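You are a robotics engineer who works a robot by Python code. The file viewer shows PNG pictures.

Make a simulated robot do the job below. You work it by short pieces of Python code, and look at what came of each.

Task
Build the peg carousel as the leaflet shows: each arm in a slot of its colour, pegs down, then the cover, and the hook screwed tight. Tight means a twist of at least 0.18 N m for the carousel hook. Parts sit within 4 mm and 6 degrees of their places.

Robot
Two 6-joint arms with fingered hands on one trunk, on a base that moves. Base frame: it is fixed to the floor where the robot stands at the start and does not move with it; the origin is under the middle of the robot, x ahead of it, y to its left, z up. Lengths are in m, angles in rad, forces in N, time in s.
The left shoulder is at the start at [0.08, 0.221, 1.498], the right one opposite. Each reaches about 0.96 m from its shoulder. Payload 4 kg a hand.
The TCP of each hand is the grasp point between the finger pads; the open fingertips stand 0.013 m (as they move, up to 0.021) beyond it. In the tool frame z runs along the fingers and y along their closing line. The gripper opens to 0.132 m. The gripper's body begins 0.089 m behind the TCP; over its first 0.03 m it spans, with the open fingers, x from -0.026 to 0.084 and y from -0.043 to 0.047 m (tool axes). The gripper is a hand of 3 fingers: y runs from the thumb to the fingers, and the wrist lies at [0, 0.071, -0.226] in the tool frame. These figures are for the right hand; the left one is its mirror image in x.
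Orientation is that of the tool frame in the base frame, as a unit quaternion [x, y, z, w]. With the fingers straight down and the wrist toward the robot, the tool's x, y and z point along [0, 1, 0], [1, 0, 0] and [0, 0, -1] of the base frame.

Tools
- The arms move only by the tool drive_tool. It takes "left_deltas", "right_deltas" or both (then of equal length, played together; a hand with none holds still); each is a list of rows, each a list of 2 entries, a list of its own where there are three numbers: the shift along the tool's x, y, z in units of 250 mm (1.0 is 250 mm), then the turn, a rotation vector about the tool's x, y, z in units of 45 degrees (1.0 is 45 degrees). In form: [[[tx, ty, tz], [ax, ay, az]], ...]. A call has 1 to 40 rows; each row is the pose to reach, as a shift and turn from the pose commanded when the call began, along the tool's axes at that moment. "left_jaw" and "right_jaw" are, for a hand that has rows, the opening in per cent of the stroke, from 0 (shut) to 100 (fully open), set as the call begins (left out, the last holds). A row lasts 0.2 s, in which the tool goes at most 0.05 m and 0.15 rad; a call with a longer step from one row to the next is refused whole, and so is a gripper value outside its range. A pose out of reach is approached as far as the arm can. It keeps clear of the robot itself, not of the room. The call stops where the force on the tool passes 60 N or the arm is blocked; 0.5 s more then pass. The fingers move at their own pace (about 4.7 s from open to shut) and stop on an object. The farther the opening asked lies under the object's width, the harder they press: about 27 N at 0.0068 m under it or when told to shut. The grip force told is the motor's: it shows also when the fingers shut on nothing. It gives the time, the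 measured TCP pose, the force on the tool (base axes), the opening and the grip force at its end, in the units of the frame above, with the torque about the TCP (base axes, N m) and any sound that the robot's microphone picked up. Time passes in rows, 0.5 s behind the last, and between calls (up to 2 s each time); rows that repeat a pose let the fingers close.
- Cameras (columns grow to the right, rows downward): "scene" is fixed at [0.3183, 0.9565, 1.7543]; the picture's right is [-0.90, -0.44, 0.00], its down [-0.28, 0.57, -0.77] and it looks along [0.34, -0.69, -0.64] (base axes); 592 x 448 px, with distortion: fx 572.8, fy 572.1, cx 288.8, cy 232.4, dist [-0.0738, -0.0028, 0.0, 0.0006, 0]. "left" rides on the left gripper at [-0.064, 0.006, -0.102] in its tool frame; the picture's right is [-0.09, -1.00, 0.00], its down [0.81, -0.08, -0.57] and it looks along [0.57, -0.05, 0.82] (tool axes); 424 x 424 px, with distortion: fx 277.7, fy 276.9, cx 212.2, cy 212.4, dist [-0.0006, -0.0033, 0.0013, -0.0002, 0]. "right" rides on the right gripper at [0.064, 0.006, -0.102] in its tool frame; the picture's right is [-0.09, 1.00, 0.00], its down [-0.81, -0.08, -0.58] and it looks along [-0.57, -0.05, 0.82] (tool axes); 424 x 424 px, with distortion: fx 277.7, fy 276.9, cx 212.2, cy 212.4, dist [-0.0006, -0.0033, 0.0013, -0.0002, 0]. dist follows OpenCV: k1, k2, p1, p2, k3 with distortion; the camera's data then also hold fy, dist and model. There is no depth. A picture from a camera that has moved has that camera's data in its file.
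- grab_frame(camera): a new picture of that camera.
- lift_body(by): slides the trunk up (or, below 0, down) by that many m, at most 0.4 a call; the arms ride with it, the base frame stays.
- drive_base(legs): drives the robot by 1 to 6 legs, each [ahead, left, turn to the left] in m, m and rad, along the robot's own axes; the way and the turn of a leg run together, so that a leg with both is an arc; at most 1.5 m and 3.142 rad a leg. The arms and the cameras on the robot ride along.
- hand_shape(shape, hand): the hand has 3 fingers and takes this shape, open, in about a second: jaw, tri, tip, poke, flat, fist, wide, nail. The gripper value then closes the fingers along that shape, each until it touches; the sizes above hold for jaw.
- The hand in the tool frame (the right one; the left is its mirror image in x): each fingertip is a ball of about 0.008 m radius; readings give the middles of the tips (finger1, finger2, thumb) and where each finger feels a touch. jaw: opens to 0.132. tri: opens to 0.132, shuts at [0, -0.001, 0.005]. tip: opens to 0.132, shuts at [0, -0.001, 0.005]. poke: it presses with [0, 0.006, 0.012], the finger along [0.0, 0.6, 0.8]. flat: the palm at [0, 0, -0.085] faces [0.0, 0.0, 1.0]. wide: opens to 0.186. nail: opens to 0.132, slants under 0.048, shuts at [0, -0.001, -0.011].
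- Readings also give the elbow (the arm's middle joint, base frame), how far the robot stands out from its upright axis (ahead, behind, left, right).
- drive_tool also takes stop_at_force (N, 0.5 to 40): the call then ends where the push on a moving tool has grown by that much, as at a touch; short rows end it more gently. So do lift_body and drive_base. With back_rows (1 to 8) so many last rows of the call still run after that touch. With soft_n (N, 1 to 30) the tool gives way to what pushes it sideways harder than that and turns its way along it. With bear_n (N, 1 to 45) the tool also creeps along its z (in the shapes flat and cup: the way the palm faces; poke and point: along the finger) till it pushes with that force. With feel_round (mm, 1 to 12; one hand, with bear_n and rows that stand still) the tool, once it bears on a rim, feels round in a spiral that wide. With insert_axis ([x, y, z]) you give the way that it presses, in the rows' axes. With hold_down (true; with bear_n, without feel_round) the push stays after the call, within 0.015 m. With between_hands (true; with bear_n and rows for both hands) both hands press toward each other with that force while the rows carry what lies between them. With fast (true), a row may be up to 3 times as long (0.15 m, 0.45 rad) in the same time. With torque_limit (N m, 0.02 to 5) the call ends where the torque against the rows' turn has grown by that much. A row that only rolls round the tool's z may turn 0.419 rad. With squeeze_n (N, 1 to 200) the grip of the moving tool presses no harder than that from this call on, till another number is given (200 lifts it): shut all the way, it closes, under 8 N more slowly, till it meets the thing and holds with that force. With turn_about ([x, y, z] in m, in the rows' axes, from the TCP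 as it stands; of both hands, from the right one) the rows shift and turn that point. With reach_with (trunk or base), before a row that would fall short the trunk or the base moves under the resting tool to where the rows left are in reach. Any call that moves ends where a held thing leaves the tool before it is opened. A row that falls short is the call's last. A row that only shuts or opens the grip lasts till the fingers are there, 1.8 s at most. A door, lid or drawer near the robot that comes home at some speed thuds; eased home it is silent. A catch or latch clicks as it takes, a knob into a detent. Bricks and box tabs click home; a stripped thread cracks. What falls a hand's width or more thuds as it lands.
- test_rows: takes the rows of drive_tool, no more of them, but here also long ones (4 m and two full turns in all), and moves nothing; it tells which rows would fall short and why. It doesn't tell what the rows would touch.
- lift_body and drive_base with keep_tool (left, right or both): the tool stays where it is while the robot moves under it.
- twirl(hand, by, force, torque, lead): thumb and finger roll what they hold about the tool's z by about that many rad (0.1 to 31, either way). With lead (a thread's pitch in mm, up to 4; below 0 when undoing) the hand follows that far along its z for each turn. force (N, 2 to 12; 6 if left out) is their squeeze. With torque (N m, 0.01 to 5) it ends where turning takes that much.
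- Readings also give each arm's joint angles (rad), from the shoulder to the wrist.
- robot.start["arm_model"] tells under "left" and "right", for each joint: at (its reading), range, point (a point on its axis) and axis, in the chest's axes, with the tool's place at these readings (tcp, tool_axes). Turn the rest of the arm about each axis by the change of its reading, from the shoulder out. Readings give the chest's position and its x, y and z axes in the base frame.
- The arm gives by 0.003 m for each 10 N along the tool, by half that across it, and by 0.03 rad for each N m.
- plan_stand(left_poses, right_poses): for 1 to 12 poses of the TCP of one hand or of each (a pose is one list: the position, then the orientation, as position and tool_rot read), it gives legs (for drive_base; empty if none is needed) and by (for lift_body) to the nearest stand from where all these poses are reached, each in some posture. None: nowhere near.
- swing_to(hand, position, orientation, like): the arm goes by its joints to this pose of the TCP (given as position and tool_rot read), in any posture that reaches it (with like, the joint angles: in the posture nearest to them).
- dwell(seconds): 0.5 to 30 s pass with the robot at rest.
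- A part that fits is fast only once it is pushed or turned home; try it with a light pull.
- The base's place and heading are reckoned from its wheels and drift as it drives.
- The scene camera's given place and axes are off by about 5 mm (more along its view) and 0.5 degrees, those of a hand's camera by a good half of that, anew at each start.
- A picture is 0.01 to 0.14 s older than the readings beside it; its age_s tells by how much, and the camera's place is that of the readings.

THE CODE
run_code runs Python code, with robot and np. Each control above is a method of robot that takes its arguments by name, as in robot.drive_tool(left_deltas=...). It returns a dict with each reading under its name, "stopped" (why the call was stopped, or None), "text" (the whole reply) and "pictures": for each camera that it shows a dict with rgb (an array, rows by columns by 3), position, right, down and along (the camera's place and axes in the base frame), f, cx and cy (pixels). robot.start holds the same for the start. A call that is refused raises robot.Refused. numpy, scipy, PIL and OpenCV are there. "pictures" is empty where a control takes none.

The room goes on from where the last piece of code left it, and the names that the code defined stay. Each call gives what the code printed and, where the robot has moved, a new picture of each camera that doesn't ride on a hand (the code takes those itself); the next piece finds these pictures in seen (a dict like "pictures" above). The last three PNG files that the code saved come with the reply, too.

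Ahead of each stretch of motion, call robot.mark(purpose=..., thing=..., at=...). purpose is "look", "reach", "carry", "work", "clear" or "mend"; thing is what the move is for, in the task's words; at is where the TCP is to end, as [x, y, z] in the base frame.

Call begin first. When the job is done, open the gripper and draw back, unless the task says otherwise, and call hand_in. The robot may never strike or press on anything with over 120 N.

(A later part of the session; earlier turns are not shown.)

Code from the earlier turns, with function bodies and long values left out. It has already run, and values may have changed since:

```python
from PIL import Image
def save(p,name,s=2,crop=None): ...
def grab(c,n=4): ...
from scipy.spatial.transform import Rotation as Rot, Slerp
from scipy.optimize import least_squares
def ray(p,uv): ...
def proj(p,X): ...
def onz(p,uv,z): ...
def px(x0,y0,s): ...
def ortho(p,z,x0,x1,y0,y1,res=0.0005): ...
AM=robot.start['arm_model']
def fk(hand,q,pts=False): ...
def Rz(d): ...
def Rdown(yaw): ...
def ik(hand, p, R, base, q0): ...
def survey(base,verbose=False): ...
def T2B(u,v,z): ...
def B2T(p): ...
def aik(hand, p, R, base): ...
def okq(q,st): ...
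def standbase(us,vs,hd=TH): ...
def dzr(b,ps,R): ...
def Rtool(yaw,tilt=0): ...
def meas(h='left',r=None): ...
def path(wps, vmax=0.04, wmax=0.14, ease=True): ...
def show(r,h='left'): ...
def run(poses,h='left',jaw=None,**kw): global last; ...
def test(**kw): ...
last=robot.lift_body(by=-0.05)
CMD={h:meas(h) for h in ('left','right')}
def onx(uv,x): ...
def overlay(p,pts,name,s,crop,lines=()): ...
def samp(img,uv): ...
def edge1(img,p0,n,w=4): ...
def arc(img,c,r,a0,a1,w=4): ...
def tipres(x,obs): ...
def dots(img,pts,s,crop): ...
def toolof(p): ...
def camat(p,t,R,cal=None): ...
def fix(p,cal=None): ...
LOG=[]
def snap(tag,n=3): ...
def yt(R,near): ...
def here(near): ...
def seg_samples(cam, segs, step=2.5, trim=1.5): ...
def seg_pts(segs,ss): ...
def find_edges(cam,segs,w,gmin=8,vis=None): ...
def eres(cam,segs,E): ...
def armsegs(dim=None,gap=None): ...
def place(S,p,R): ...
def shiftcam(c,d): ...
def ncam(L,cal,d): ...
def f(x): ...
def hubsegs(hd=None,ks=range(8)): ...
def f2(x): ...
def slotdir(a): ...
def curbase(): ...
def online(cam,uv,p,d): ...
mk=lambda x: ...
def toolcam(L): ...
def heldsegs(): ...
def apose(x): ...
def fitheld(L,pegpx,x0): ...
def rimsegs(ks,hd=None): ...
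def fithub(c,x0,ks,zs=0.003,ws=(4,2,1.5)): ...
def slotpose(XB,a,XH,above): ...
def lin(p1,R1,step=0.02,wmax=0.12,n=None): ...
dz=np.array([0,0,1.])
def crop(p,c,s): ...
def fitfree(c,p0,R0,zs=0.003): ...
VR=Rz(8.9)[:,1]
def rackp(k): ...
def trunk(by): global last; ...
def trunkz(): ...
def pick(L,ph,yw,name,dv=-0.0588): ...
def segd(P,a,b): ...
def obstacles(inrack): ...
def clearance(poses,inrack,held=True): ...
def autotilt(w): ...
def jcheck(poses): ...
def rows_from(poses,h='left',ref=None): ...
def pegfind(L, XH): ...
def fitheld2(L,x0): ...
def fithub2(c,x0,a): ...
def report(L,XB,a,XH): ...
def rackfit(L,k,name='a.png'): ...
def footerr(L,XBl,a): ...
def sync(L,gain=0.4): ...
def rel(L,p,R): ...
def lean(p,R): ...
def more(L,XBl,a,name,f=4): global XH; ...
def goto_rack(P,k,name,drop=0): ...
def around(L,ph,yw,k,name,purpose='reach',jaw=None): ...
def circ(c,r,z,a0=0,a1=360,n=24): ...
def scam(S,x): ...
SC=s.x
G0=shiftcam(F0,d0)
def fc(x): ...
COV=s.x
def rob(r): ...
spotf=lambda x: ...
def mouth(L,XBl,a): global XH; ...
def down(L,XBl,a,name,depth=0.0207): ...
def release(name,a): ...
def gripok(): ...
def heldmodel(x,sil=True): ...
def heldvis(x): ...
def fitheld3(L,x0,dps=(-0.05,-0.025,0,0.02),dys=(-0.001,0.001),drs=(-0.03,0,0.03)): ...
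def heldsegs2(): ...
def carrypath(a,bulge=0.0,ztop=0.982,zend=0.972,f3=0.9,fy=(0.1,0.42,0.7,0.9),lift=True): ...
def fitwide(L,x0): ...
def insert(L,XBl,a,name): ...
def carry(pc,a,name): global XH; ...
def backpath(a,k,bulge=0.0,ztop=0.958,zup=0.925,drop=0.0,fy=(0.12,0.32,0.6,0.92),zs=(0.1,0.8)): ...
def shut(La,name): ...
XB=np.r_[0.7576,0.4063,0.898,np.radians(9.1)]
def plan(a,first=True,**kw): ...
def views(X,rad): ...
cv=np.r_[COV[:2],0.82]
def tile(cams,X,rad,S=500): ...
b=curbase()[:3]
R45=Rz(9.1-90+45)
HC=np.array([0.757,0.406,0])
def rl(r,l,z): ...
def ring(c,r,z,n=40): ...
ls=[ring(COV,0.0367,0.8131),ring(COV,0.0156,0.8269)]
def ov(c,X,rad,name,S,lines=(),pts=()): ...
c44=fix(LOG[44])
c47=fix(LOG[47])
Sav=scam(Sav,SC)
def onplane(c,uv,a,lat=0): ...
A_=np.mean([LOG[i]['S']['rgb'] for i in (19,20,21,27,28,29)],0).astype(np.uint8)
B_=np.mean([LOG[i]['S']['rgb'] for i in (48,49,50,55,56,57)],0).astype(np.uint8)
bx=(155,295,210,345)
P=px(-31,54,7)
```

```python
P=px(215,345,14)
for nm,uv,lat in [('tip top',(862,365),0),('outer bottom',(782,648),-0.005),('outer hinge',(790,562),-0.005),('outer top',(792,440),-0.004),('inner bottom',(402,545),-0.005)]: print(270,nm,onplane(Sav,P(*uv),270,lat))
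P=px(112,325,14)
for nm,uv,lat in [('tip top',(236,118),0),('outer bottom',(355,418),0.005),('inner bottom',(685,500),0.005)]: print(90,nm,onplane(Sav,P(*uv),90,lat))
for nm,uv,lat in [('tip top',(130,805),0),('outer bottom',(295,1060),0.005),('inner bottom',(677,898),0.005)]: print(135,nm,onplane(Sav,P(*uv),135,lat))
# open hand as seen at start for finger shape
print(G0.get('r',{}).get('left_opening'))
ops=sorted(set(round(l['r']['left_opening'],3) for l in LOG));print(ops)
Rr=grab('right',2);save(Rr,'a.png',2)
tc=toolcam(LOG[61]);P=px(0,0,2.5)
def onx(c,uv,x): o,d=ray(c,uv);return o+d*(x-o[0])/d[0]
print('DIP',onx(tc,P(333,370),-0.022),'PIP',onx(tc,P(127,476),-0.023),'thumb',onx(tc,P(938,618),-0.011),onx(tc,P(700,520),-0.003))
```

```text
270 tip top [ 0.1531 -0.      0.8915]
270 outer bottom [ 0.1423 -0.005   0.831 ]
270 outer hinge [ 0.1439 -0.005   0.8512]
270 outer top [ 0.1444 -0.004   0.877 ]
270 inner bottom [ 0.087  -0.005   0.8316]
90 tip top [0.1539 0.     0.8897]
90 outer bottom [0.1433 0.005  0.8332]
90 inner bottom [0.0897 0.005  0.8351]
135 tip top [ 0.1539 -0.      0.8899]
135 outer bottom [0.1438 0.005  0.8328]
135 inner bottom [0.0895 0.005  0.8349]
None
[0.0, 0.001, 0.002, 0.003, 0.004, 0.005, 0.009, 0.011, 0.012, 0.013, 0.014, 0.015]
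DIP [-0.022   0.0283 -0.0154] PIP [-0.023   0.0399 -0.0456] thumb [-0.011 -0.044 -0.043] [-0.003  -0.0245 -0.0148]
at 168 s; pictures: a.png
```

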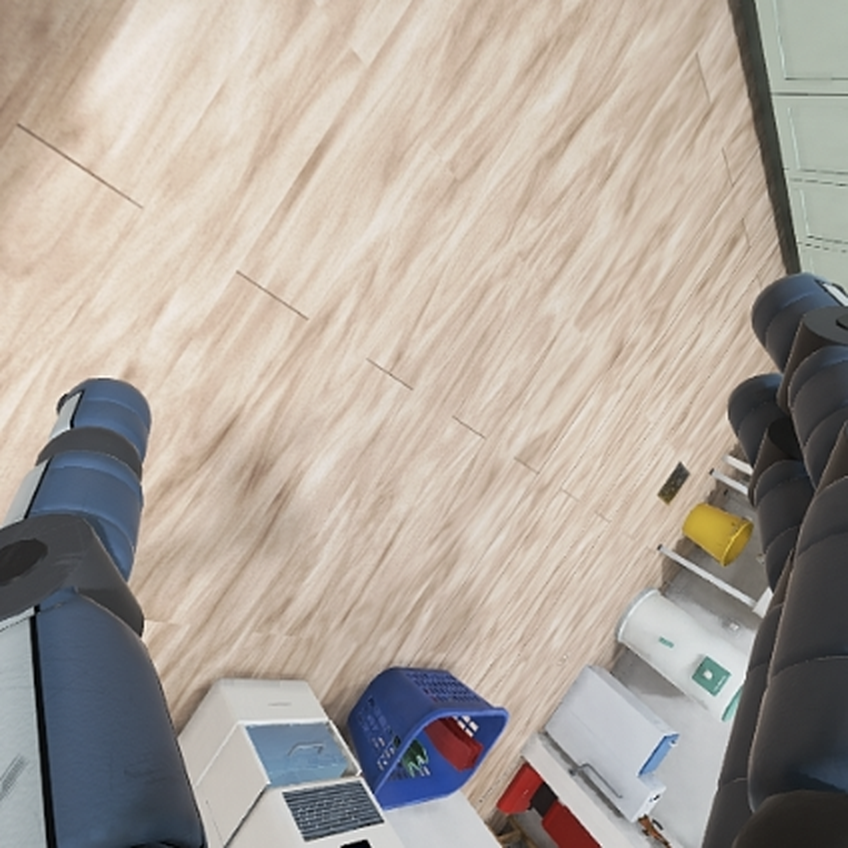

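```python
def fingers(op):
    h=op/2+0.008;d=h-0.0137;o=[]
    for x in (-0.012,0.012):
        J=[[x,h,0.005],[x,0.0283+0.8*d,-0.0158],[x,0.040+0.5*d,-0.046],[x,0.032,-0.09]]
        o.append(J)
    o.append([[0,-h-0.001,0.004],[0,-0.027-0.8*d,-0.015],[0,-0.044-0.5*d,-0.043],[0,-0.03,-0.09]])
    P_=[];r_=[]
    for J in o:
        J=np.array(J)
        for k,(r0,r1) in enumerate([(0.008,0.0085),(0.009,0.0095),(0.0105,0.011)]):
            for t in np.linspace(0,1,8): P_.append(J[k]*(1-t)+J[k+1]*t);r_.append(r0*(1-t)+r1*t)
    return np.array(P_),np.array(r_)
def boxd(P_,lo,hi):
    d=np.maximum(np.array(lo)-P_,P_-np.array(hi));return np.linalg.norm(np.maximum(d,0),axis=1)+np.minimum(d.max(1),0)
ARMB=[([0.03,-0.002,0.879],[0.154,0.002,0.895])]+[b_ for r in (0.0885,0.1435) for b_ in [([r-0.0075,-0.0045,0.845],[r+0.008,0.0045,0.879]),([r-0.005,-0.0045,0.832],[r+0.005,0.0045,0.845])]]
def card(P_,As=range(0,360,45)):
    return np.min([boxd((P_-HC)@Rz(9.1-90+a),lo,hi) for a in As for lo,hi in ARMB],0)
CV=np.array([0.880,0.3015,0.8275])
for y in list(range(0,100,10))+[150,160,165,170,180,190,210,234]:
    R=Rtool(y);t=CV-R[:,1]*0.0012;o=[]
    for op in (0.029,0.042):
        P_,r_=fingers(op);o.append(round(float((card(place(P_,t,R))-r_).min())*1000,1))
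    P_,r_=fingers(0.042);o.append(round(min(float((card(place(P_,t+dz*h,R))-r_).min()) for h in np.arange(0,0.09,0.005))*1000,1))
    print(y,o,dzr(b,[t],R))
```

```text
0 [16.0, 19.8, 17.2] None
10 [13.9, 19.4, 14.4] None
20 [10.8, 16.0, 11.7] None
30 [7.5, 12.7, 8.5] (-0.13, -0.13)
40 [4.3, 9.7, 5.6] (-0.14, -0.115)
50 [1.5, 6.9, 3.6] (-0.155, -0.1)
60 [-0.7, 4.7, 1.4] (-0.18, -0.085)
70 [-3.0, 2.1, -1.6] (-0.215, -0.065)
80 [-6.3, -1.1, -5.3] (-0.265, -0.05)
90 [-5.1, -1.5, -7.0] (-0.3, -0.03)
150 [-8.2, -8.0, -8.0] (-0.3, 0.04)
160 [-1.4, -0.8, -1.4] (-0.3, 0.045)
165 [0.4, 2.4, 0.6] (-0.215, 0.05)
170 [2.2, 5.7, 2.8] (0.025, 0.05)
180 [5.9, 10.8, 7.3] (0.035, 0.05)
190 [9.6, 14.5, 11.9] (-0.3, 0.045)
210 [16.5, 20.1, 16.1] (-0.3, 0.035)
234 [8.4, 12.6, 9.0] (-0.3, 0.01)
at 168 s; pictures: none, as the robot has not moved
```

```python
for y in (165,168,170,172):
    for d_ in (0.015,0.025,0.039):
        print(y,d_,[ (aik('left',p,Rtool(y),b+[d_])[0][4:].round(2).tolist(),round(aik('left',p,Rtool(y),b+[d_])[1],3)) for p in (CV,CV+Rtool(170)[:,0]*0.035)])
h0=here(144);hv=CV+Rtool(170)[:,0]*0.014;hv[2]=0.915
ps=path([h0,[h0[0]+0.002,h0[1],0.916,143,4],[0.74,0.322,0.932,147,3],[0.83,0.295,0.932,157,1],[*hv,162,0]])
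jcheck(ps)
P_,r_=fingers(0.05);print([round(float((card(place(P_,p,R))-r_).min())*1000) for p,R in ps])
print(test(left_deltas=rows_from(ps)))
robot.mark(purpose='reach',thing='cover',at=CV.tolist())
run(ps,jaw=36)
L=snap('hover cover');sync(L);print(last['left_fingertips'])
c=fix(L);overlay(c,[],'a.png',3,(0,0,424,424),ls)
```

```text
165 0.015 [([0.23, -0.59, 2.79], np.float64(0.032)), ([0.16, -0.58, 2.91], np.float64(0.034))]
165 0.025 [([0.25, -0.54, 2.77], np.float64(0.025)), ([0.17, -0.54, 2.89], np.float64(0.027))]
165 0.039 [([0.29, -0.47, 2.73], np.float64(0.015)), ([0.19, -0.47, 2.87], np.float64(0.017))]
168 0.015 [([0.17, -0.58, 2.89], np.float64(0.032)), ([0.09, -0.57, 3.01], np.float64(0.034))]
168 0.025 [([0.18, -0.53, 2.88], np.float64(0.025)), ([0.09, -0.53, 3.0], np.float64(0.027))]
168 0.039 [([0.21, -0.46, 2.85], np.float64(0.016)), ([0.11, -0.46, 2.99], np.float64(0.018))]
170 0.015 [([0.12, -0.57, 2.96], np.float64(0.032)), ([0.04, -0.57, 3.08], np.float64(0.034))]
170 0.025 [([0.13, -0.53, 2.95], np.float64(0.026)), ([0.04, -0.53, 3.08], np.float64(0.027))]
170 0.039 [([0.15, -0.45, 2.93], np.float64(0.016)), ([0.05, -0.46, 3.07], np.float64(0.018))]
172 0.015 [([0.07, -0.57, 3.03], np.float64(0.032)), ([-0.01, -0.57, -3.13], np.float64(0.034))]
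172 0.025 [([0.08, -0.52, 3.02], np.float64(0.026)), ([-0.01, -0.53, -3.13], np.float64(0.027))]
172 0.039 [([0.09, -0.45, 3.01], np.float64(0.016)), ([-0.01, -0.46, -3.13], np.float64(0.018))]
rows 7 q5 min -1.153 q6 2.36 2.82 stretch left 0.0727
[22, 24, 29, 25, 35, 26, 18]
every row is in reach
stopped: None | t 170.2 pos [0.8808, 0.2859, 0.9166] F [-0.1, 0.0, -0.2] T [0.02, -0.02, 0.0] open 0.0465 grip 0.1
   q [-0.087, 0.363, 0.0, 1.152, 0.202, -0.831, 2.831] trunk [-0.791, 0.049] err mm [ 3.2311 -1.8127  1.6   ] deg [-0.21 -0.29  0.02]
    left joints allow a turn about the tool's z of : [1.571, 0.0]
hover cover 62 cam-tcp minus reading mm [-1.7609  1.1082 -0.5518]
[[-0.0123, 0.0308, 0.0051], [0.0118, 0.0318, 0.0058], [-0.0002, -0.0329, 0.0034]]
at 170 s; pictures: scene, a.png
```

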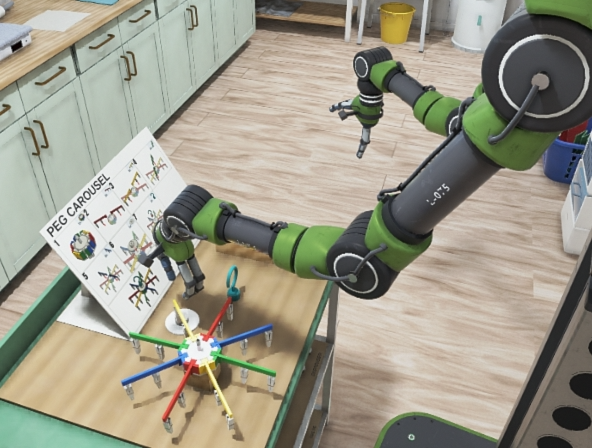

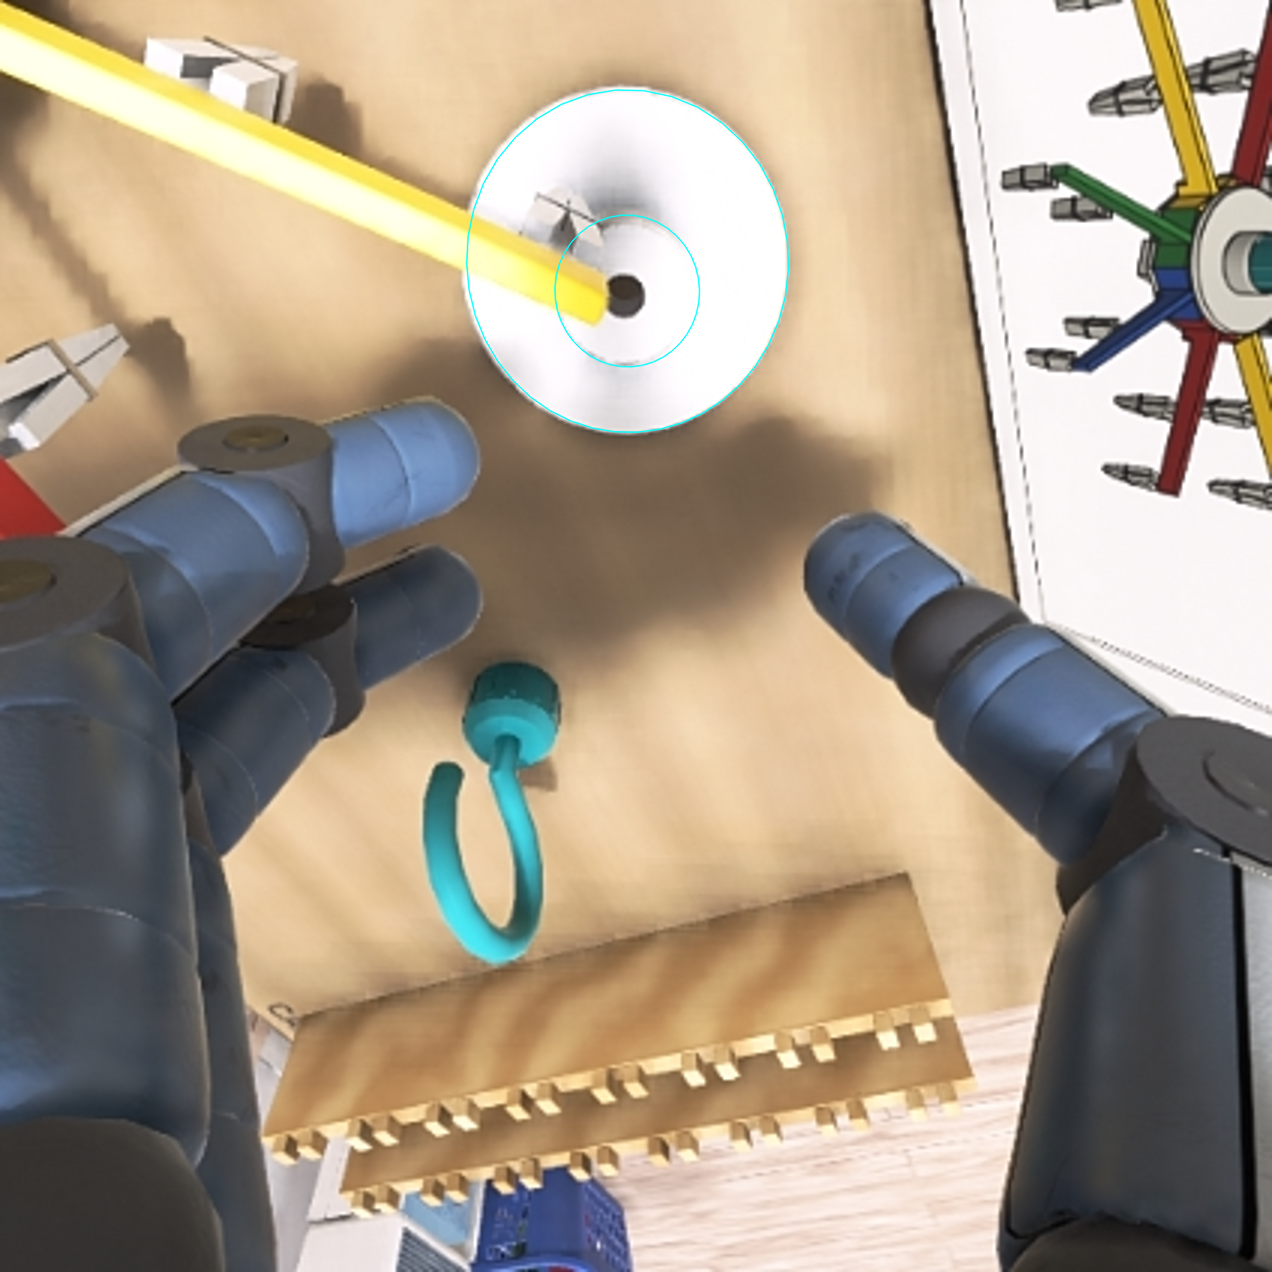

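```python
P=px(0,0,3)
hole=onz(c,P(624,296),0.8269);print('hole',hole,'tip',R45.T@(onz(c,P(603,307),0.8905)-HC),'bar',R45.T@(onz(c,P(0,52),0.895)-HC))
print(L['tcp']-toolof(L)[0])
def fitcover(c,x0,ws=(4,2,1.5)):
    x=np.array(x0,float);mk=lambda x:circ(x,0.037,x[2],n=48)
    for w in ws:
        E=find_edges(c,mk(x),w);s=least_squares(lambda x:np.r_[eres(c,mk(x),E)/0.4,(x[2]-x0[2])/0.003],x,x_scale=0.001,loss='soft_l1');x=s.x
    print('disc',x,s.fun.std().round(2),len(E[0]));return x
xd=fitcover(c,[0.8798,0.3027,0.8131])
Rg=Rtool(169);g=np.r_[(hole[:2]+xd[:2])/2,0.8285]+(L['tcp']-toolof(L)[0])*[1,1,0]-Rg[:,1]*0.001+Rg[:,0]*0.0015
h0=here(162);ex=Rg[:,0]
ps=path([h0,[*(g+ex*0.011+dz*0.04),165,0],[*(g+ex*0.004+dz*0.008),168,0],[*g,169,0]],vmax=0.02)
jcheck(ps);P_,r_=fingers(0.0465);print(g,[round(float((card(place(P_,p,R))-r_).min())*1000) for p,R in ps])
print(test(left_deltas=rows_from(ps)))
```

```text
hole [0.879  0.3026 0.8269] tip [ 0.1522 -0.0007  0.8905] bar [ 0.0749 -0.0008  0.895 ]
[ 0.0005 -0.0006 -0.0001]
disc [0.8793 0.3032 0.8139] 0.48 96
rows 7 q5 min -0.798 q6 2.83 2.9 stretch left 0.0171
[0.8804 0.3007 0.8285] [15, 13, 11, 10, 9, 8, 6]
every row is in reach
at 170 s; pictures: scene
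```

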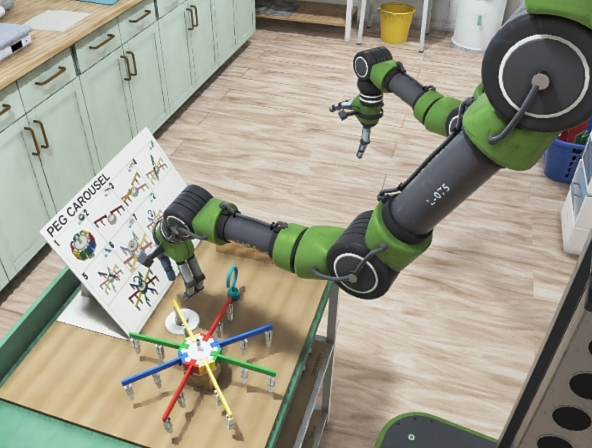

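```python
robot.mark(purpose='reach',thing='cover',at=g.tolist())
run(ps)
L=snap('around cover');sync(L);print(last['left_fingertips'])
c=fix(L);xd=fitcover(c,xd,ws=(6,3,1.5));t,Rt=toolof(L);print('disc in tool',Rt.T@(xd-t))
overlay(c,[np.r_[xd[:2],xd[2]+0.0138]],'a.png',3,(0,0,424,424),[ring(xd,0.037,xd[2]),ring(xd,0.015,xd[2]+0.0138),ring(xd,0.015,xd[2])])
save(L['S'],'b.png',6,(110,230,300,400))
```

```text
stopped: None | t 171.9 pos [0.8822, 0.2996, 0.8309] F [0.6, -1.0, 2.7] T [-0.02, 0.07, 0.01] open 0.047 grip 0.0
   q [-0.079, 0.48, 0.0, 0.7, 0.168, -0.489, 2.901] trunk [-0.791, 0.049] err mm [ 1.817  -1.0861  2.4   ] deg [ 0.09  0.07 -0.2 ]
    left_touch : [[-0.0124, 0.031, 0.0142], [0.0114, 0.0309, 0.015], None]
    left joints allow a turn about the tool's z of : [0.698, 0.0]
around cover 63 cam-tcp minus reading mm [-1.6468  0.3236 -0.2308]
[[-0.0123, 0.0308, 0.0051], [0.0117, 0.0319, 0.0054], [-0.0002, -0.0329, 0.0034]]
disc [0.8787 0.3023 0.8148] 0.92 125
disc in tool [-0.002   0.0023  0.0158]
at 172 s; pictures: scene, a.png, b.png
```

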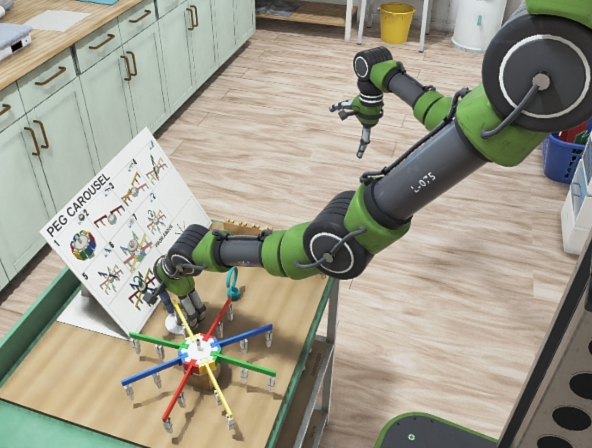

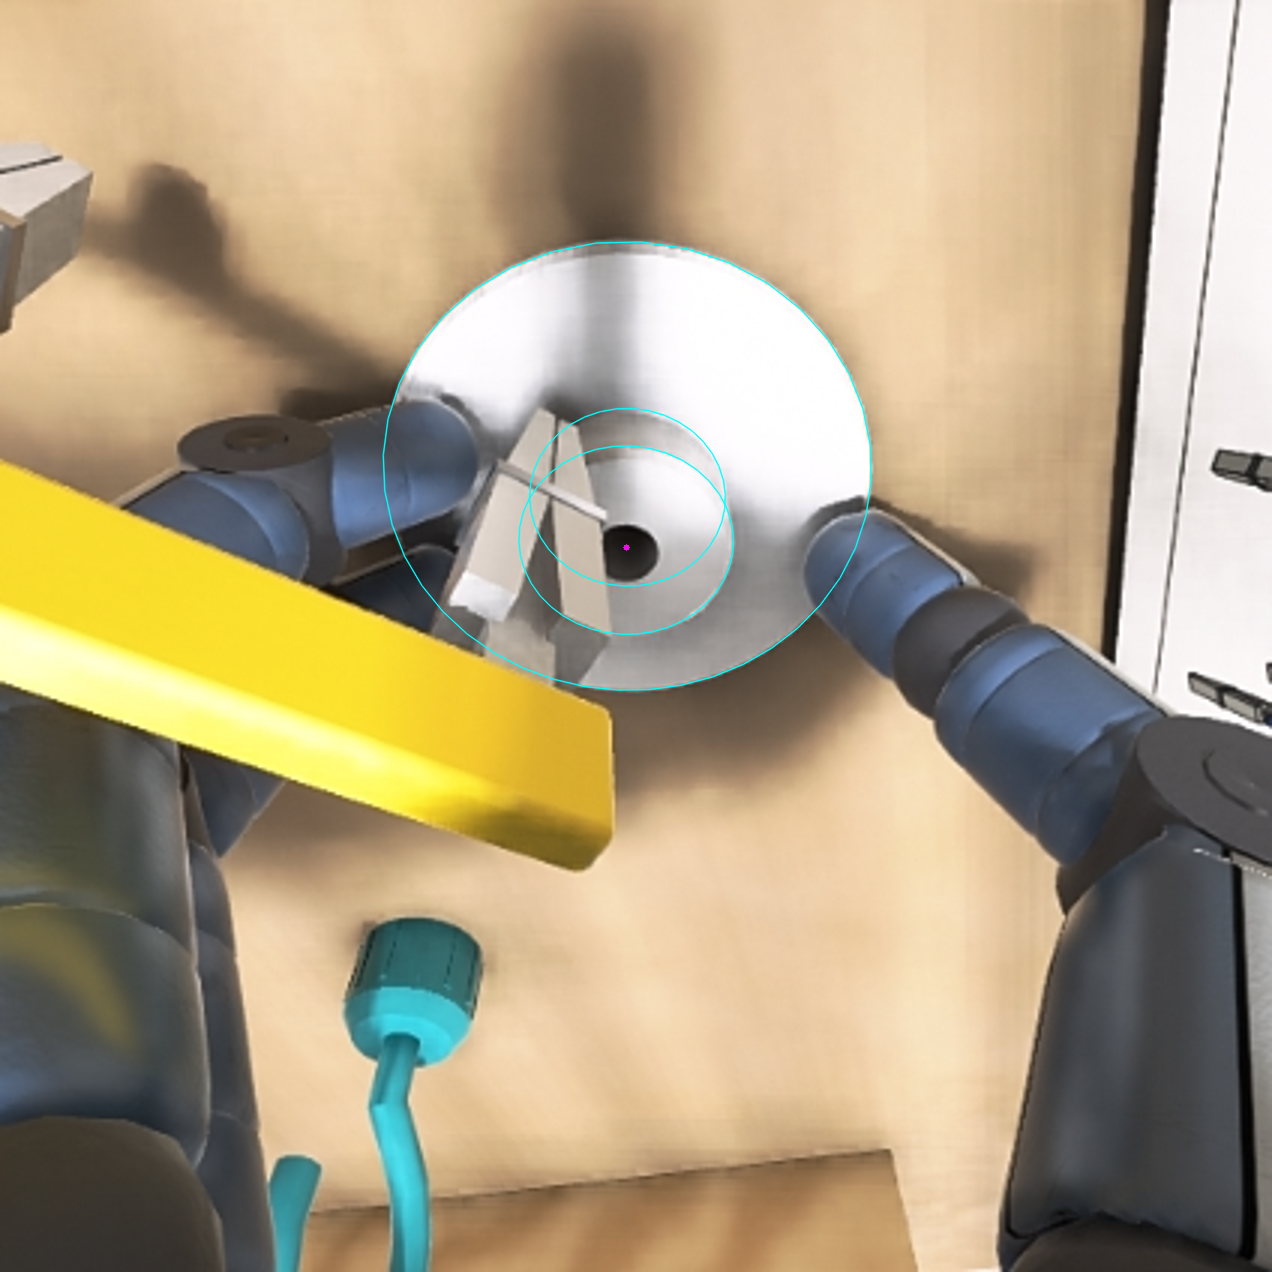

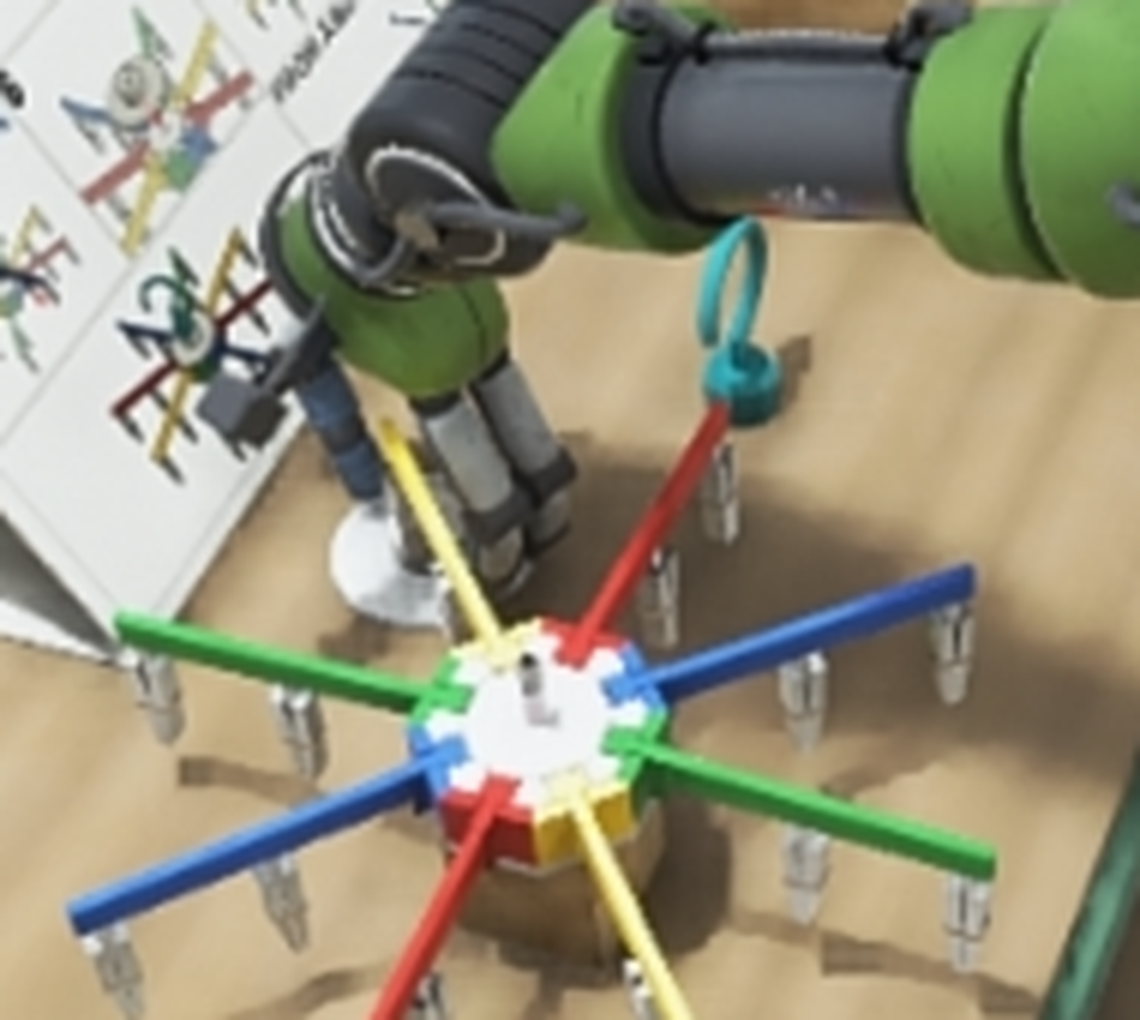

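```python
p,R=CMD['left'];p1=p+dz*0.0004+R[:,1]*0.0006
run([(p1,R)]*5,jaw=0,squeeze_n=12)
L=snap('grip cover');sync(L);print(last['left_fingertips'])
def heldcover(L,x0):
    tc=toolcam(L);x=np.array(x0,float)
    def mk(x):
        S=np.concatenate([circ([0,0],0.037,0,-100,100,30),circ([0,0],0.037,0.004,125,235,18),circ([0,0],0.0045,-0.0145,n=8)])
        return place(S,x[:3],Rot.from_rotvec([x[3],x[4],0]).as_matrix())
    for w in (5,3,1.5):
        E=find_edges(tc,mk(x),w);s=least_squares(lambda x:np.r_[eres(tc,mk(x),E)/0.4,x[3:]/0.05],x,x_scale=0.001,loss='soft_l1');x=s.x
    print('cover in tool mm',x[:3]*1000,'tilt',np.degrees(x[3:]),s.fun.std().round(2),len(E[0]))
    overlay(tc,[],'a.png',3,(0,0,424,424),list(mk(x)));return x
XC=heldcover(L,[-0.001,0.0015,0.0155,0,0])
```

```text
stopped: None | t 175.1 pos [0.8809, 0.3012, 0.8299] F [0.1, -0.2, -1.2] T [0.03, -0.01, -0.04] open 0.026 grip 12.5
   q [-0.079, 0.473, 0.0, 0.709, 0.164, -0.49, 2.902] trunk [-0.791, 0.049] err mm [0.8483 0.7681 0.2257] deg [ 0.06  0.03 -0.18]
    left_mean force : [-0.07, 0.07, 0.15]
    left_touch : [[-0.0087, 0.0093, 0.0046], [0.0092, 0.0073, 0.004], [-0.0007, -0.0186, 0.0036]]
    right_mean force : [-0.17, -0.09, -0.12]
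    left joints allow a turn about the tool's z of : [0.698, 0.0]
grip cover 64 cam-tcp minus reading mm [-0.6126 -0.54   -1.2425]
[[-0.0121, 0.015, 0.0043], [0.0125, 0.0132, 0.0043], [0.0005, -0.0243, 0.0027]]
cover in tool mm [-0.2806  0.0133 14.2573] tilt [-2.7451  0.873 ] 2.11 56
at 175 s; pictures: scene, a.png
```

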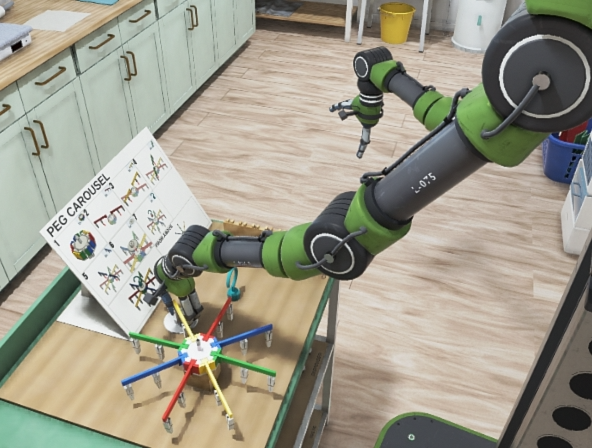

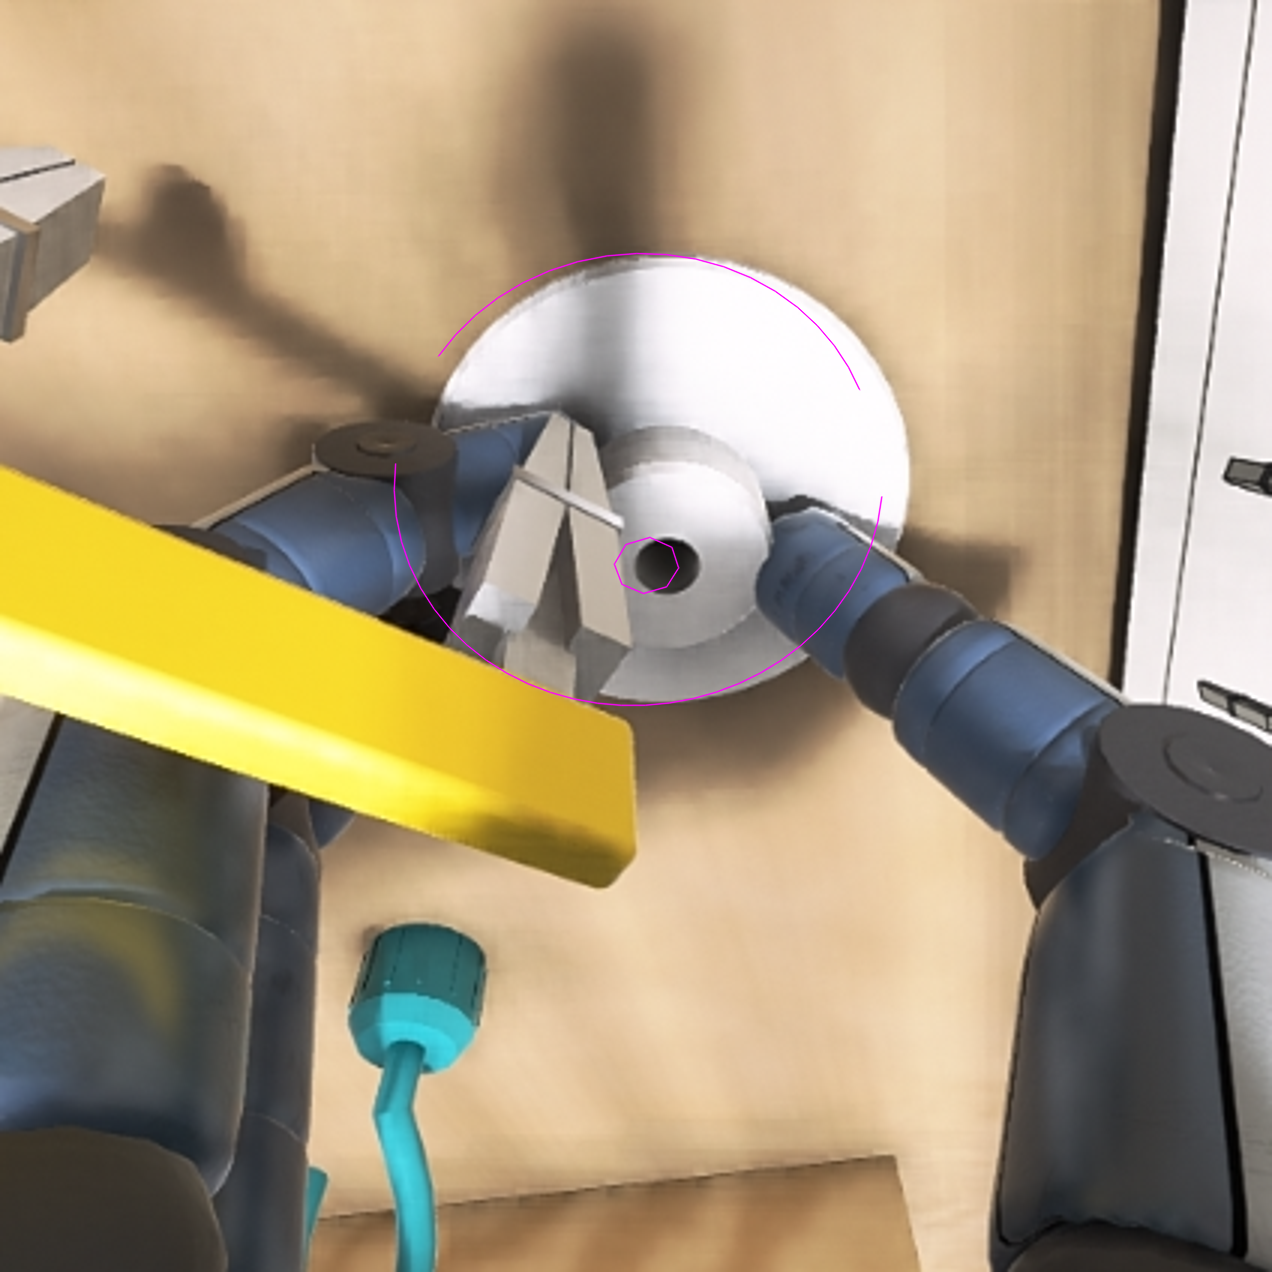

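```python
XC=heldcover(L,[-0.0003,-0.004,0.0145,0,0])
h0=here(169);p=np.array(h0[:3]);d=R45@np.array([0.5,-0.866,0])
Rh=Rtool(140);hv=np.array([0.757,0.406,0.957])+Rh[:,0]*0.04-Rh[:,1]*XC[1]
ps=path([h0,[*(p+d*0.012+dz*0.002),166,0],[*(p+d*0.03+dz*0.005),162,0],[*(p+d*0.038+dz*0.03),158,0],[*(p+d*0.034+dz*0.085),153,0],[*(p+[-0.025,-0.005,0.122]),148,0],[*hv,140,0]],vmax=0.025)
jcheck(ps);P_,r_=fingers(0.024);D_=np.vstack([ring([0,XC[1]],r,z) for r,z in [(0.037,0.0145),(0.037,0.0185),(0.026,0.0145),(0.026,0.0185),(0.015,0),(0.008,0)]])
print([round(float((card(place(P_,p,R))-r_).min())*1000) for p,R in [CMD['left']]+ps]);print([round(float(card(place(D_,p,R)).min())*1000) for p,R in [CMD['left']]+ps])
print(test(left_deltas=rows_from(ps)))
```

```text
cover in tool mm [-0.4744 -3.805  14.7773] tilt [ 0.4086 -0.7557] 1.4 115
rows 15 q5 min -1.297 q6 2.22 2.84 stretch left 0.019
[0, 7, 23, 27, 26, 26, 32, 43, 47, 48, 49, 48, 49, 49, 49, 49]
[4, 13, 15, 15, 15, 13, 16, 32, 39, 41, 42, 43, 43, 43, 43, 43]
every row is in reach
at 175 s; pictures: scene, a.png
```

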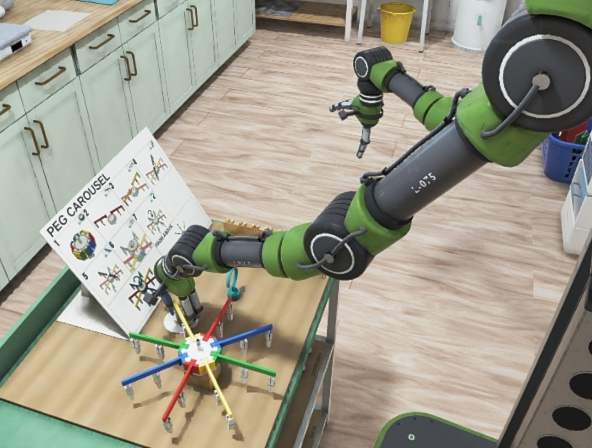

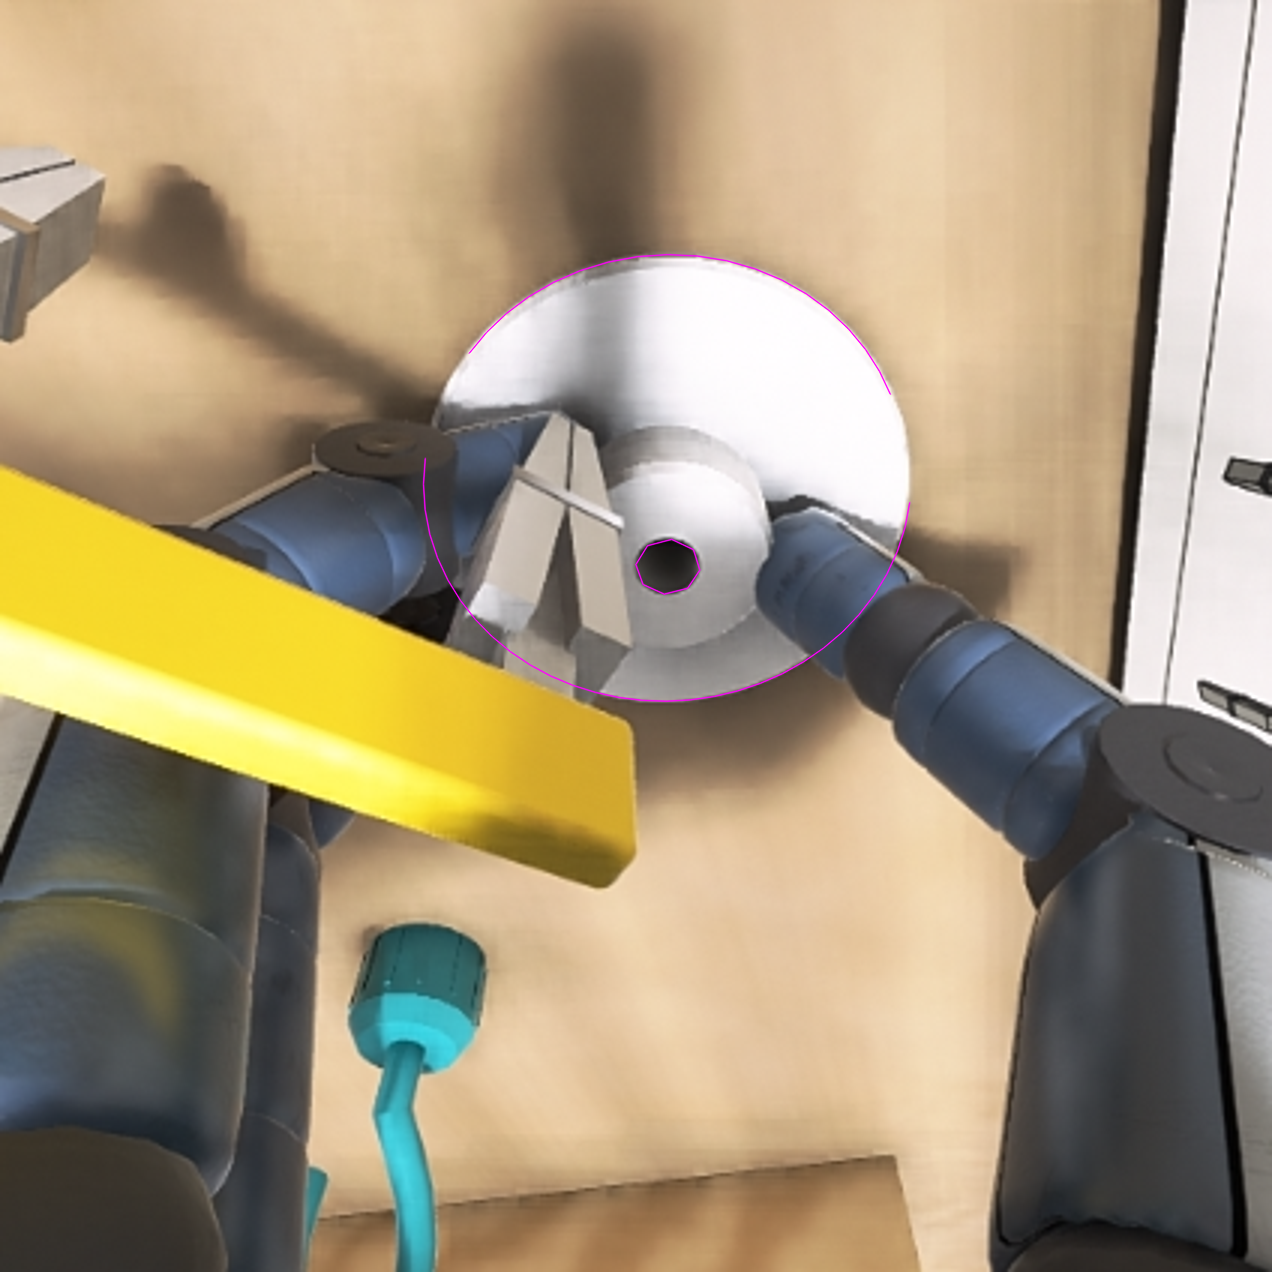

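```python
robot.mark(purpose='carry',thing='cover',at=[0.754,0.408,0.917])
run(ps)
L=snap('hover cover at hub');sync(L);print(last['left_fingertips'])
XC=heldcover(L,XC)
c=fix(L);XBl=fithub2(c,XB,135);XBl=fithub(c,XBl,(1,2,3,4,5),zs=0.001,ws=(2,1.5))
overlay(c,[np.r_[XBl[:2],0.926],np.r_[XBl[:2],0.898]],'b.png',3,(0,0,424,424),list(place(rimsegs(range(8)),XBl[:3],Rz(np.degrees(XBl[3])-90))))
save(L['S'],'c.png',6,(110,250,300,420))
```

```text
stopped: None | t 178.5 pos [0.7269, 0.3767, 0.9572] F [0.0, -0.3, -0.1] T [-0.01, -0.01, 0.04] open 0.026 grip 11.7
   q [0.192, -0.017, 0.0, 1.759, 0.553, -1.297, 2.22] trunk [-0.791, 0.049] err mm [-1.4737 -1.104   0.2   ] deg [-0.36 -0.04 -0.05]
    left_touch : [[-0.0082, 0.0102, 0.0042], [0.0092, 0.0071, 0.0049], [-0.0003, -0.0181, 0.0033]]
    left joints allow a turn about the tool's z of : [1.222, -0.524]
hover cover at hub 65 cam-tcp minus reading mm [-1.0836  1.7729 -0.2128]
[[-0.0121, 0.015, 0.0043], [0.0125, 0.0132, 0.0043], [0.0005, -0.0243, 0.0027]]
cover in tool mm [-0.76   -3.7172 14.3187] tilt [ 0.1586 -0.7964] 1.5 115
hub 22 [0.7565 0.4063 0.8976] [-0.0154 -0.0042  0.8976] yaw 8.67
hub [0.7564 0.4063 0.8986] [-0.0155 -0.0043  0.8986] yaw 8.54 rms 0.57 68
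at 178 s; pictures: scene, a.png, b.png, c.png
```

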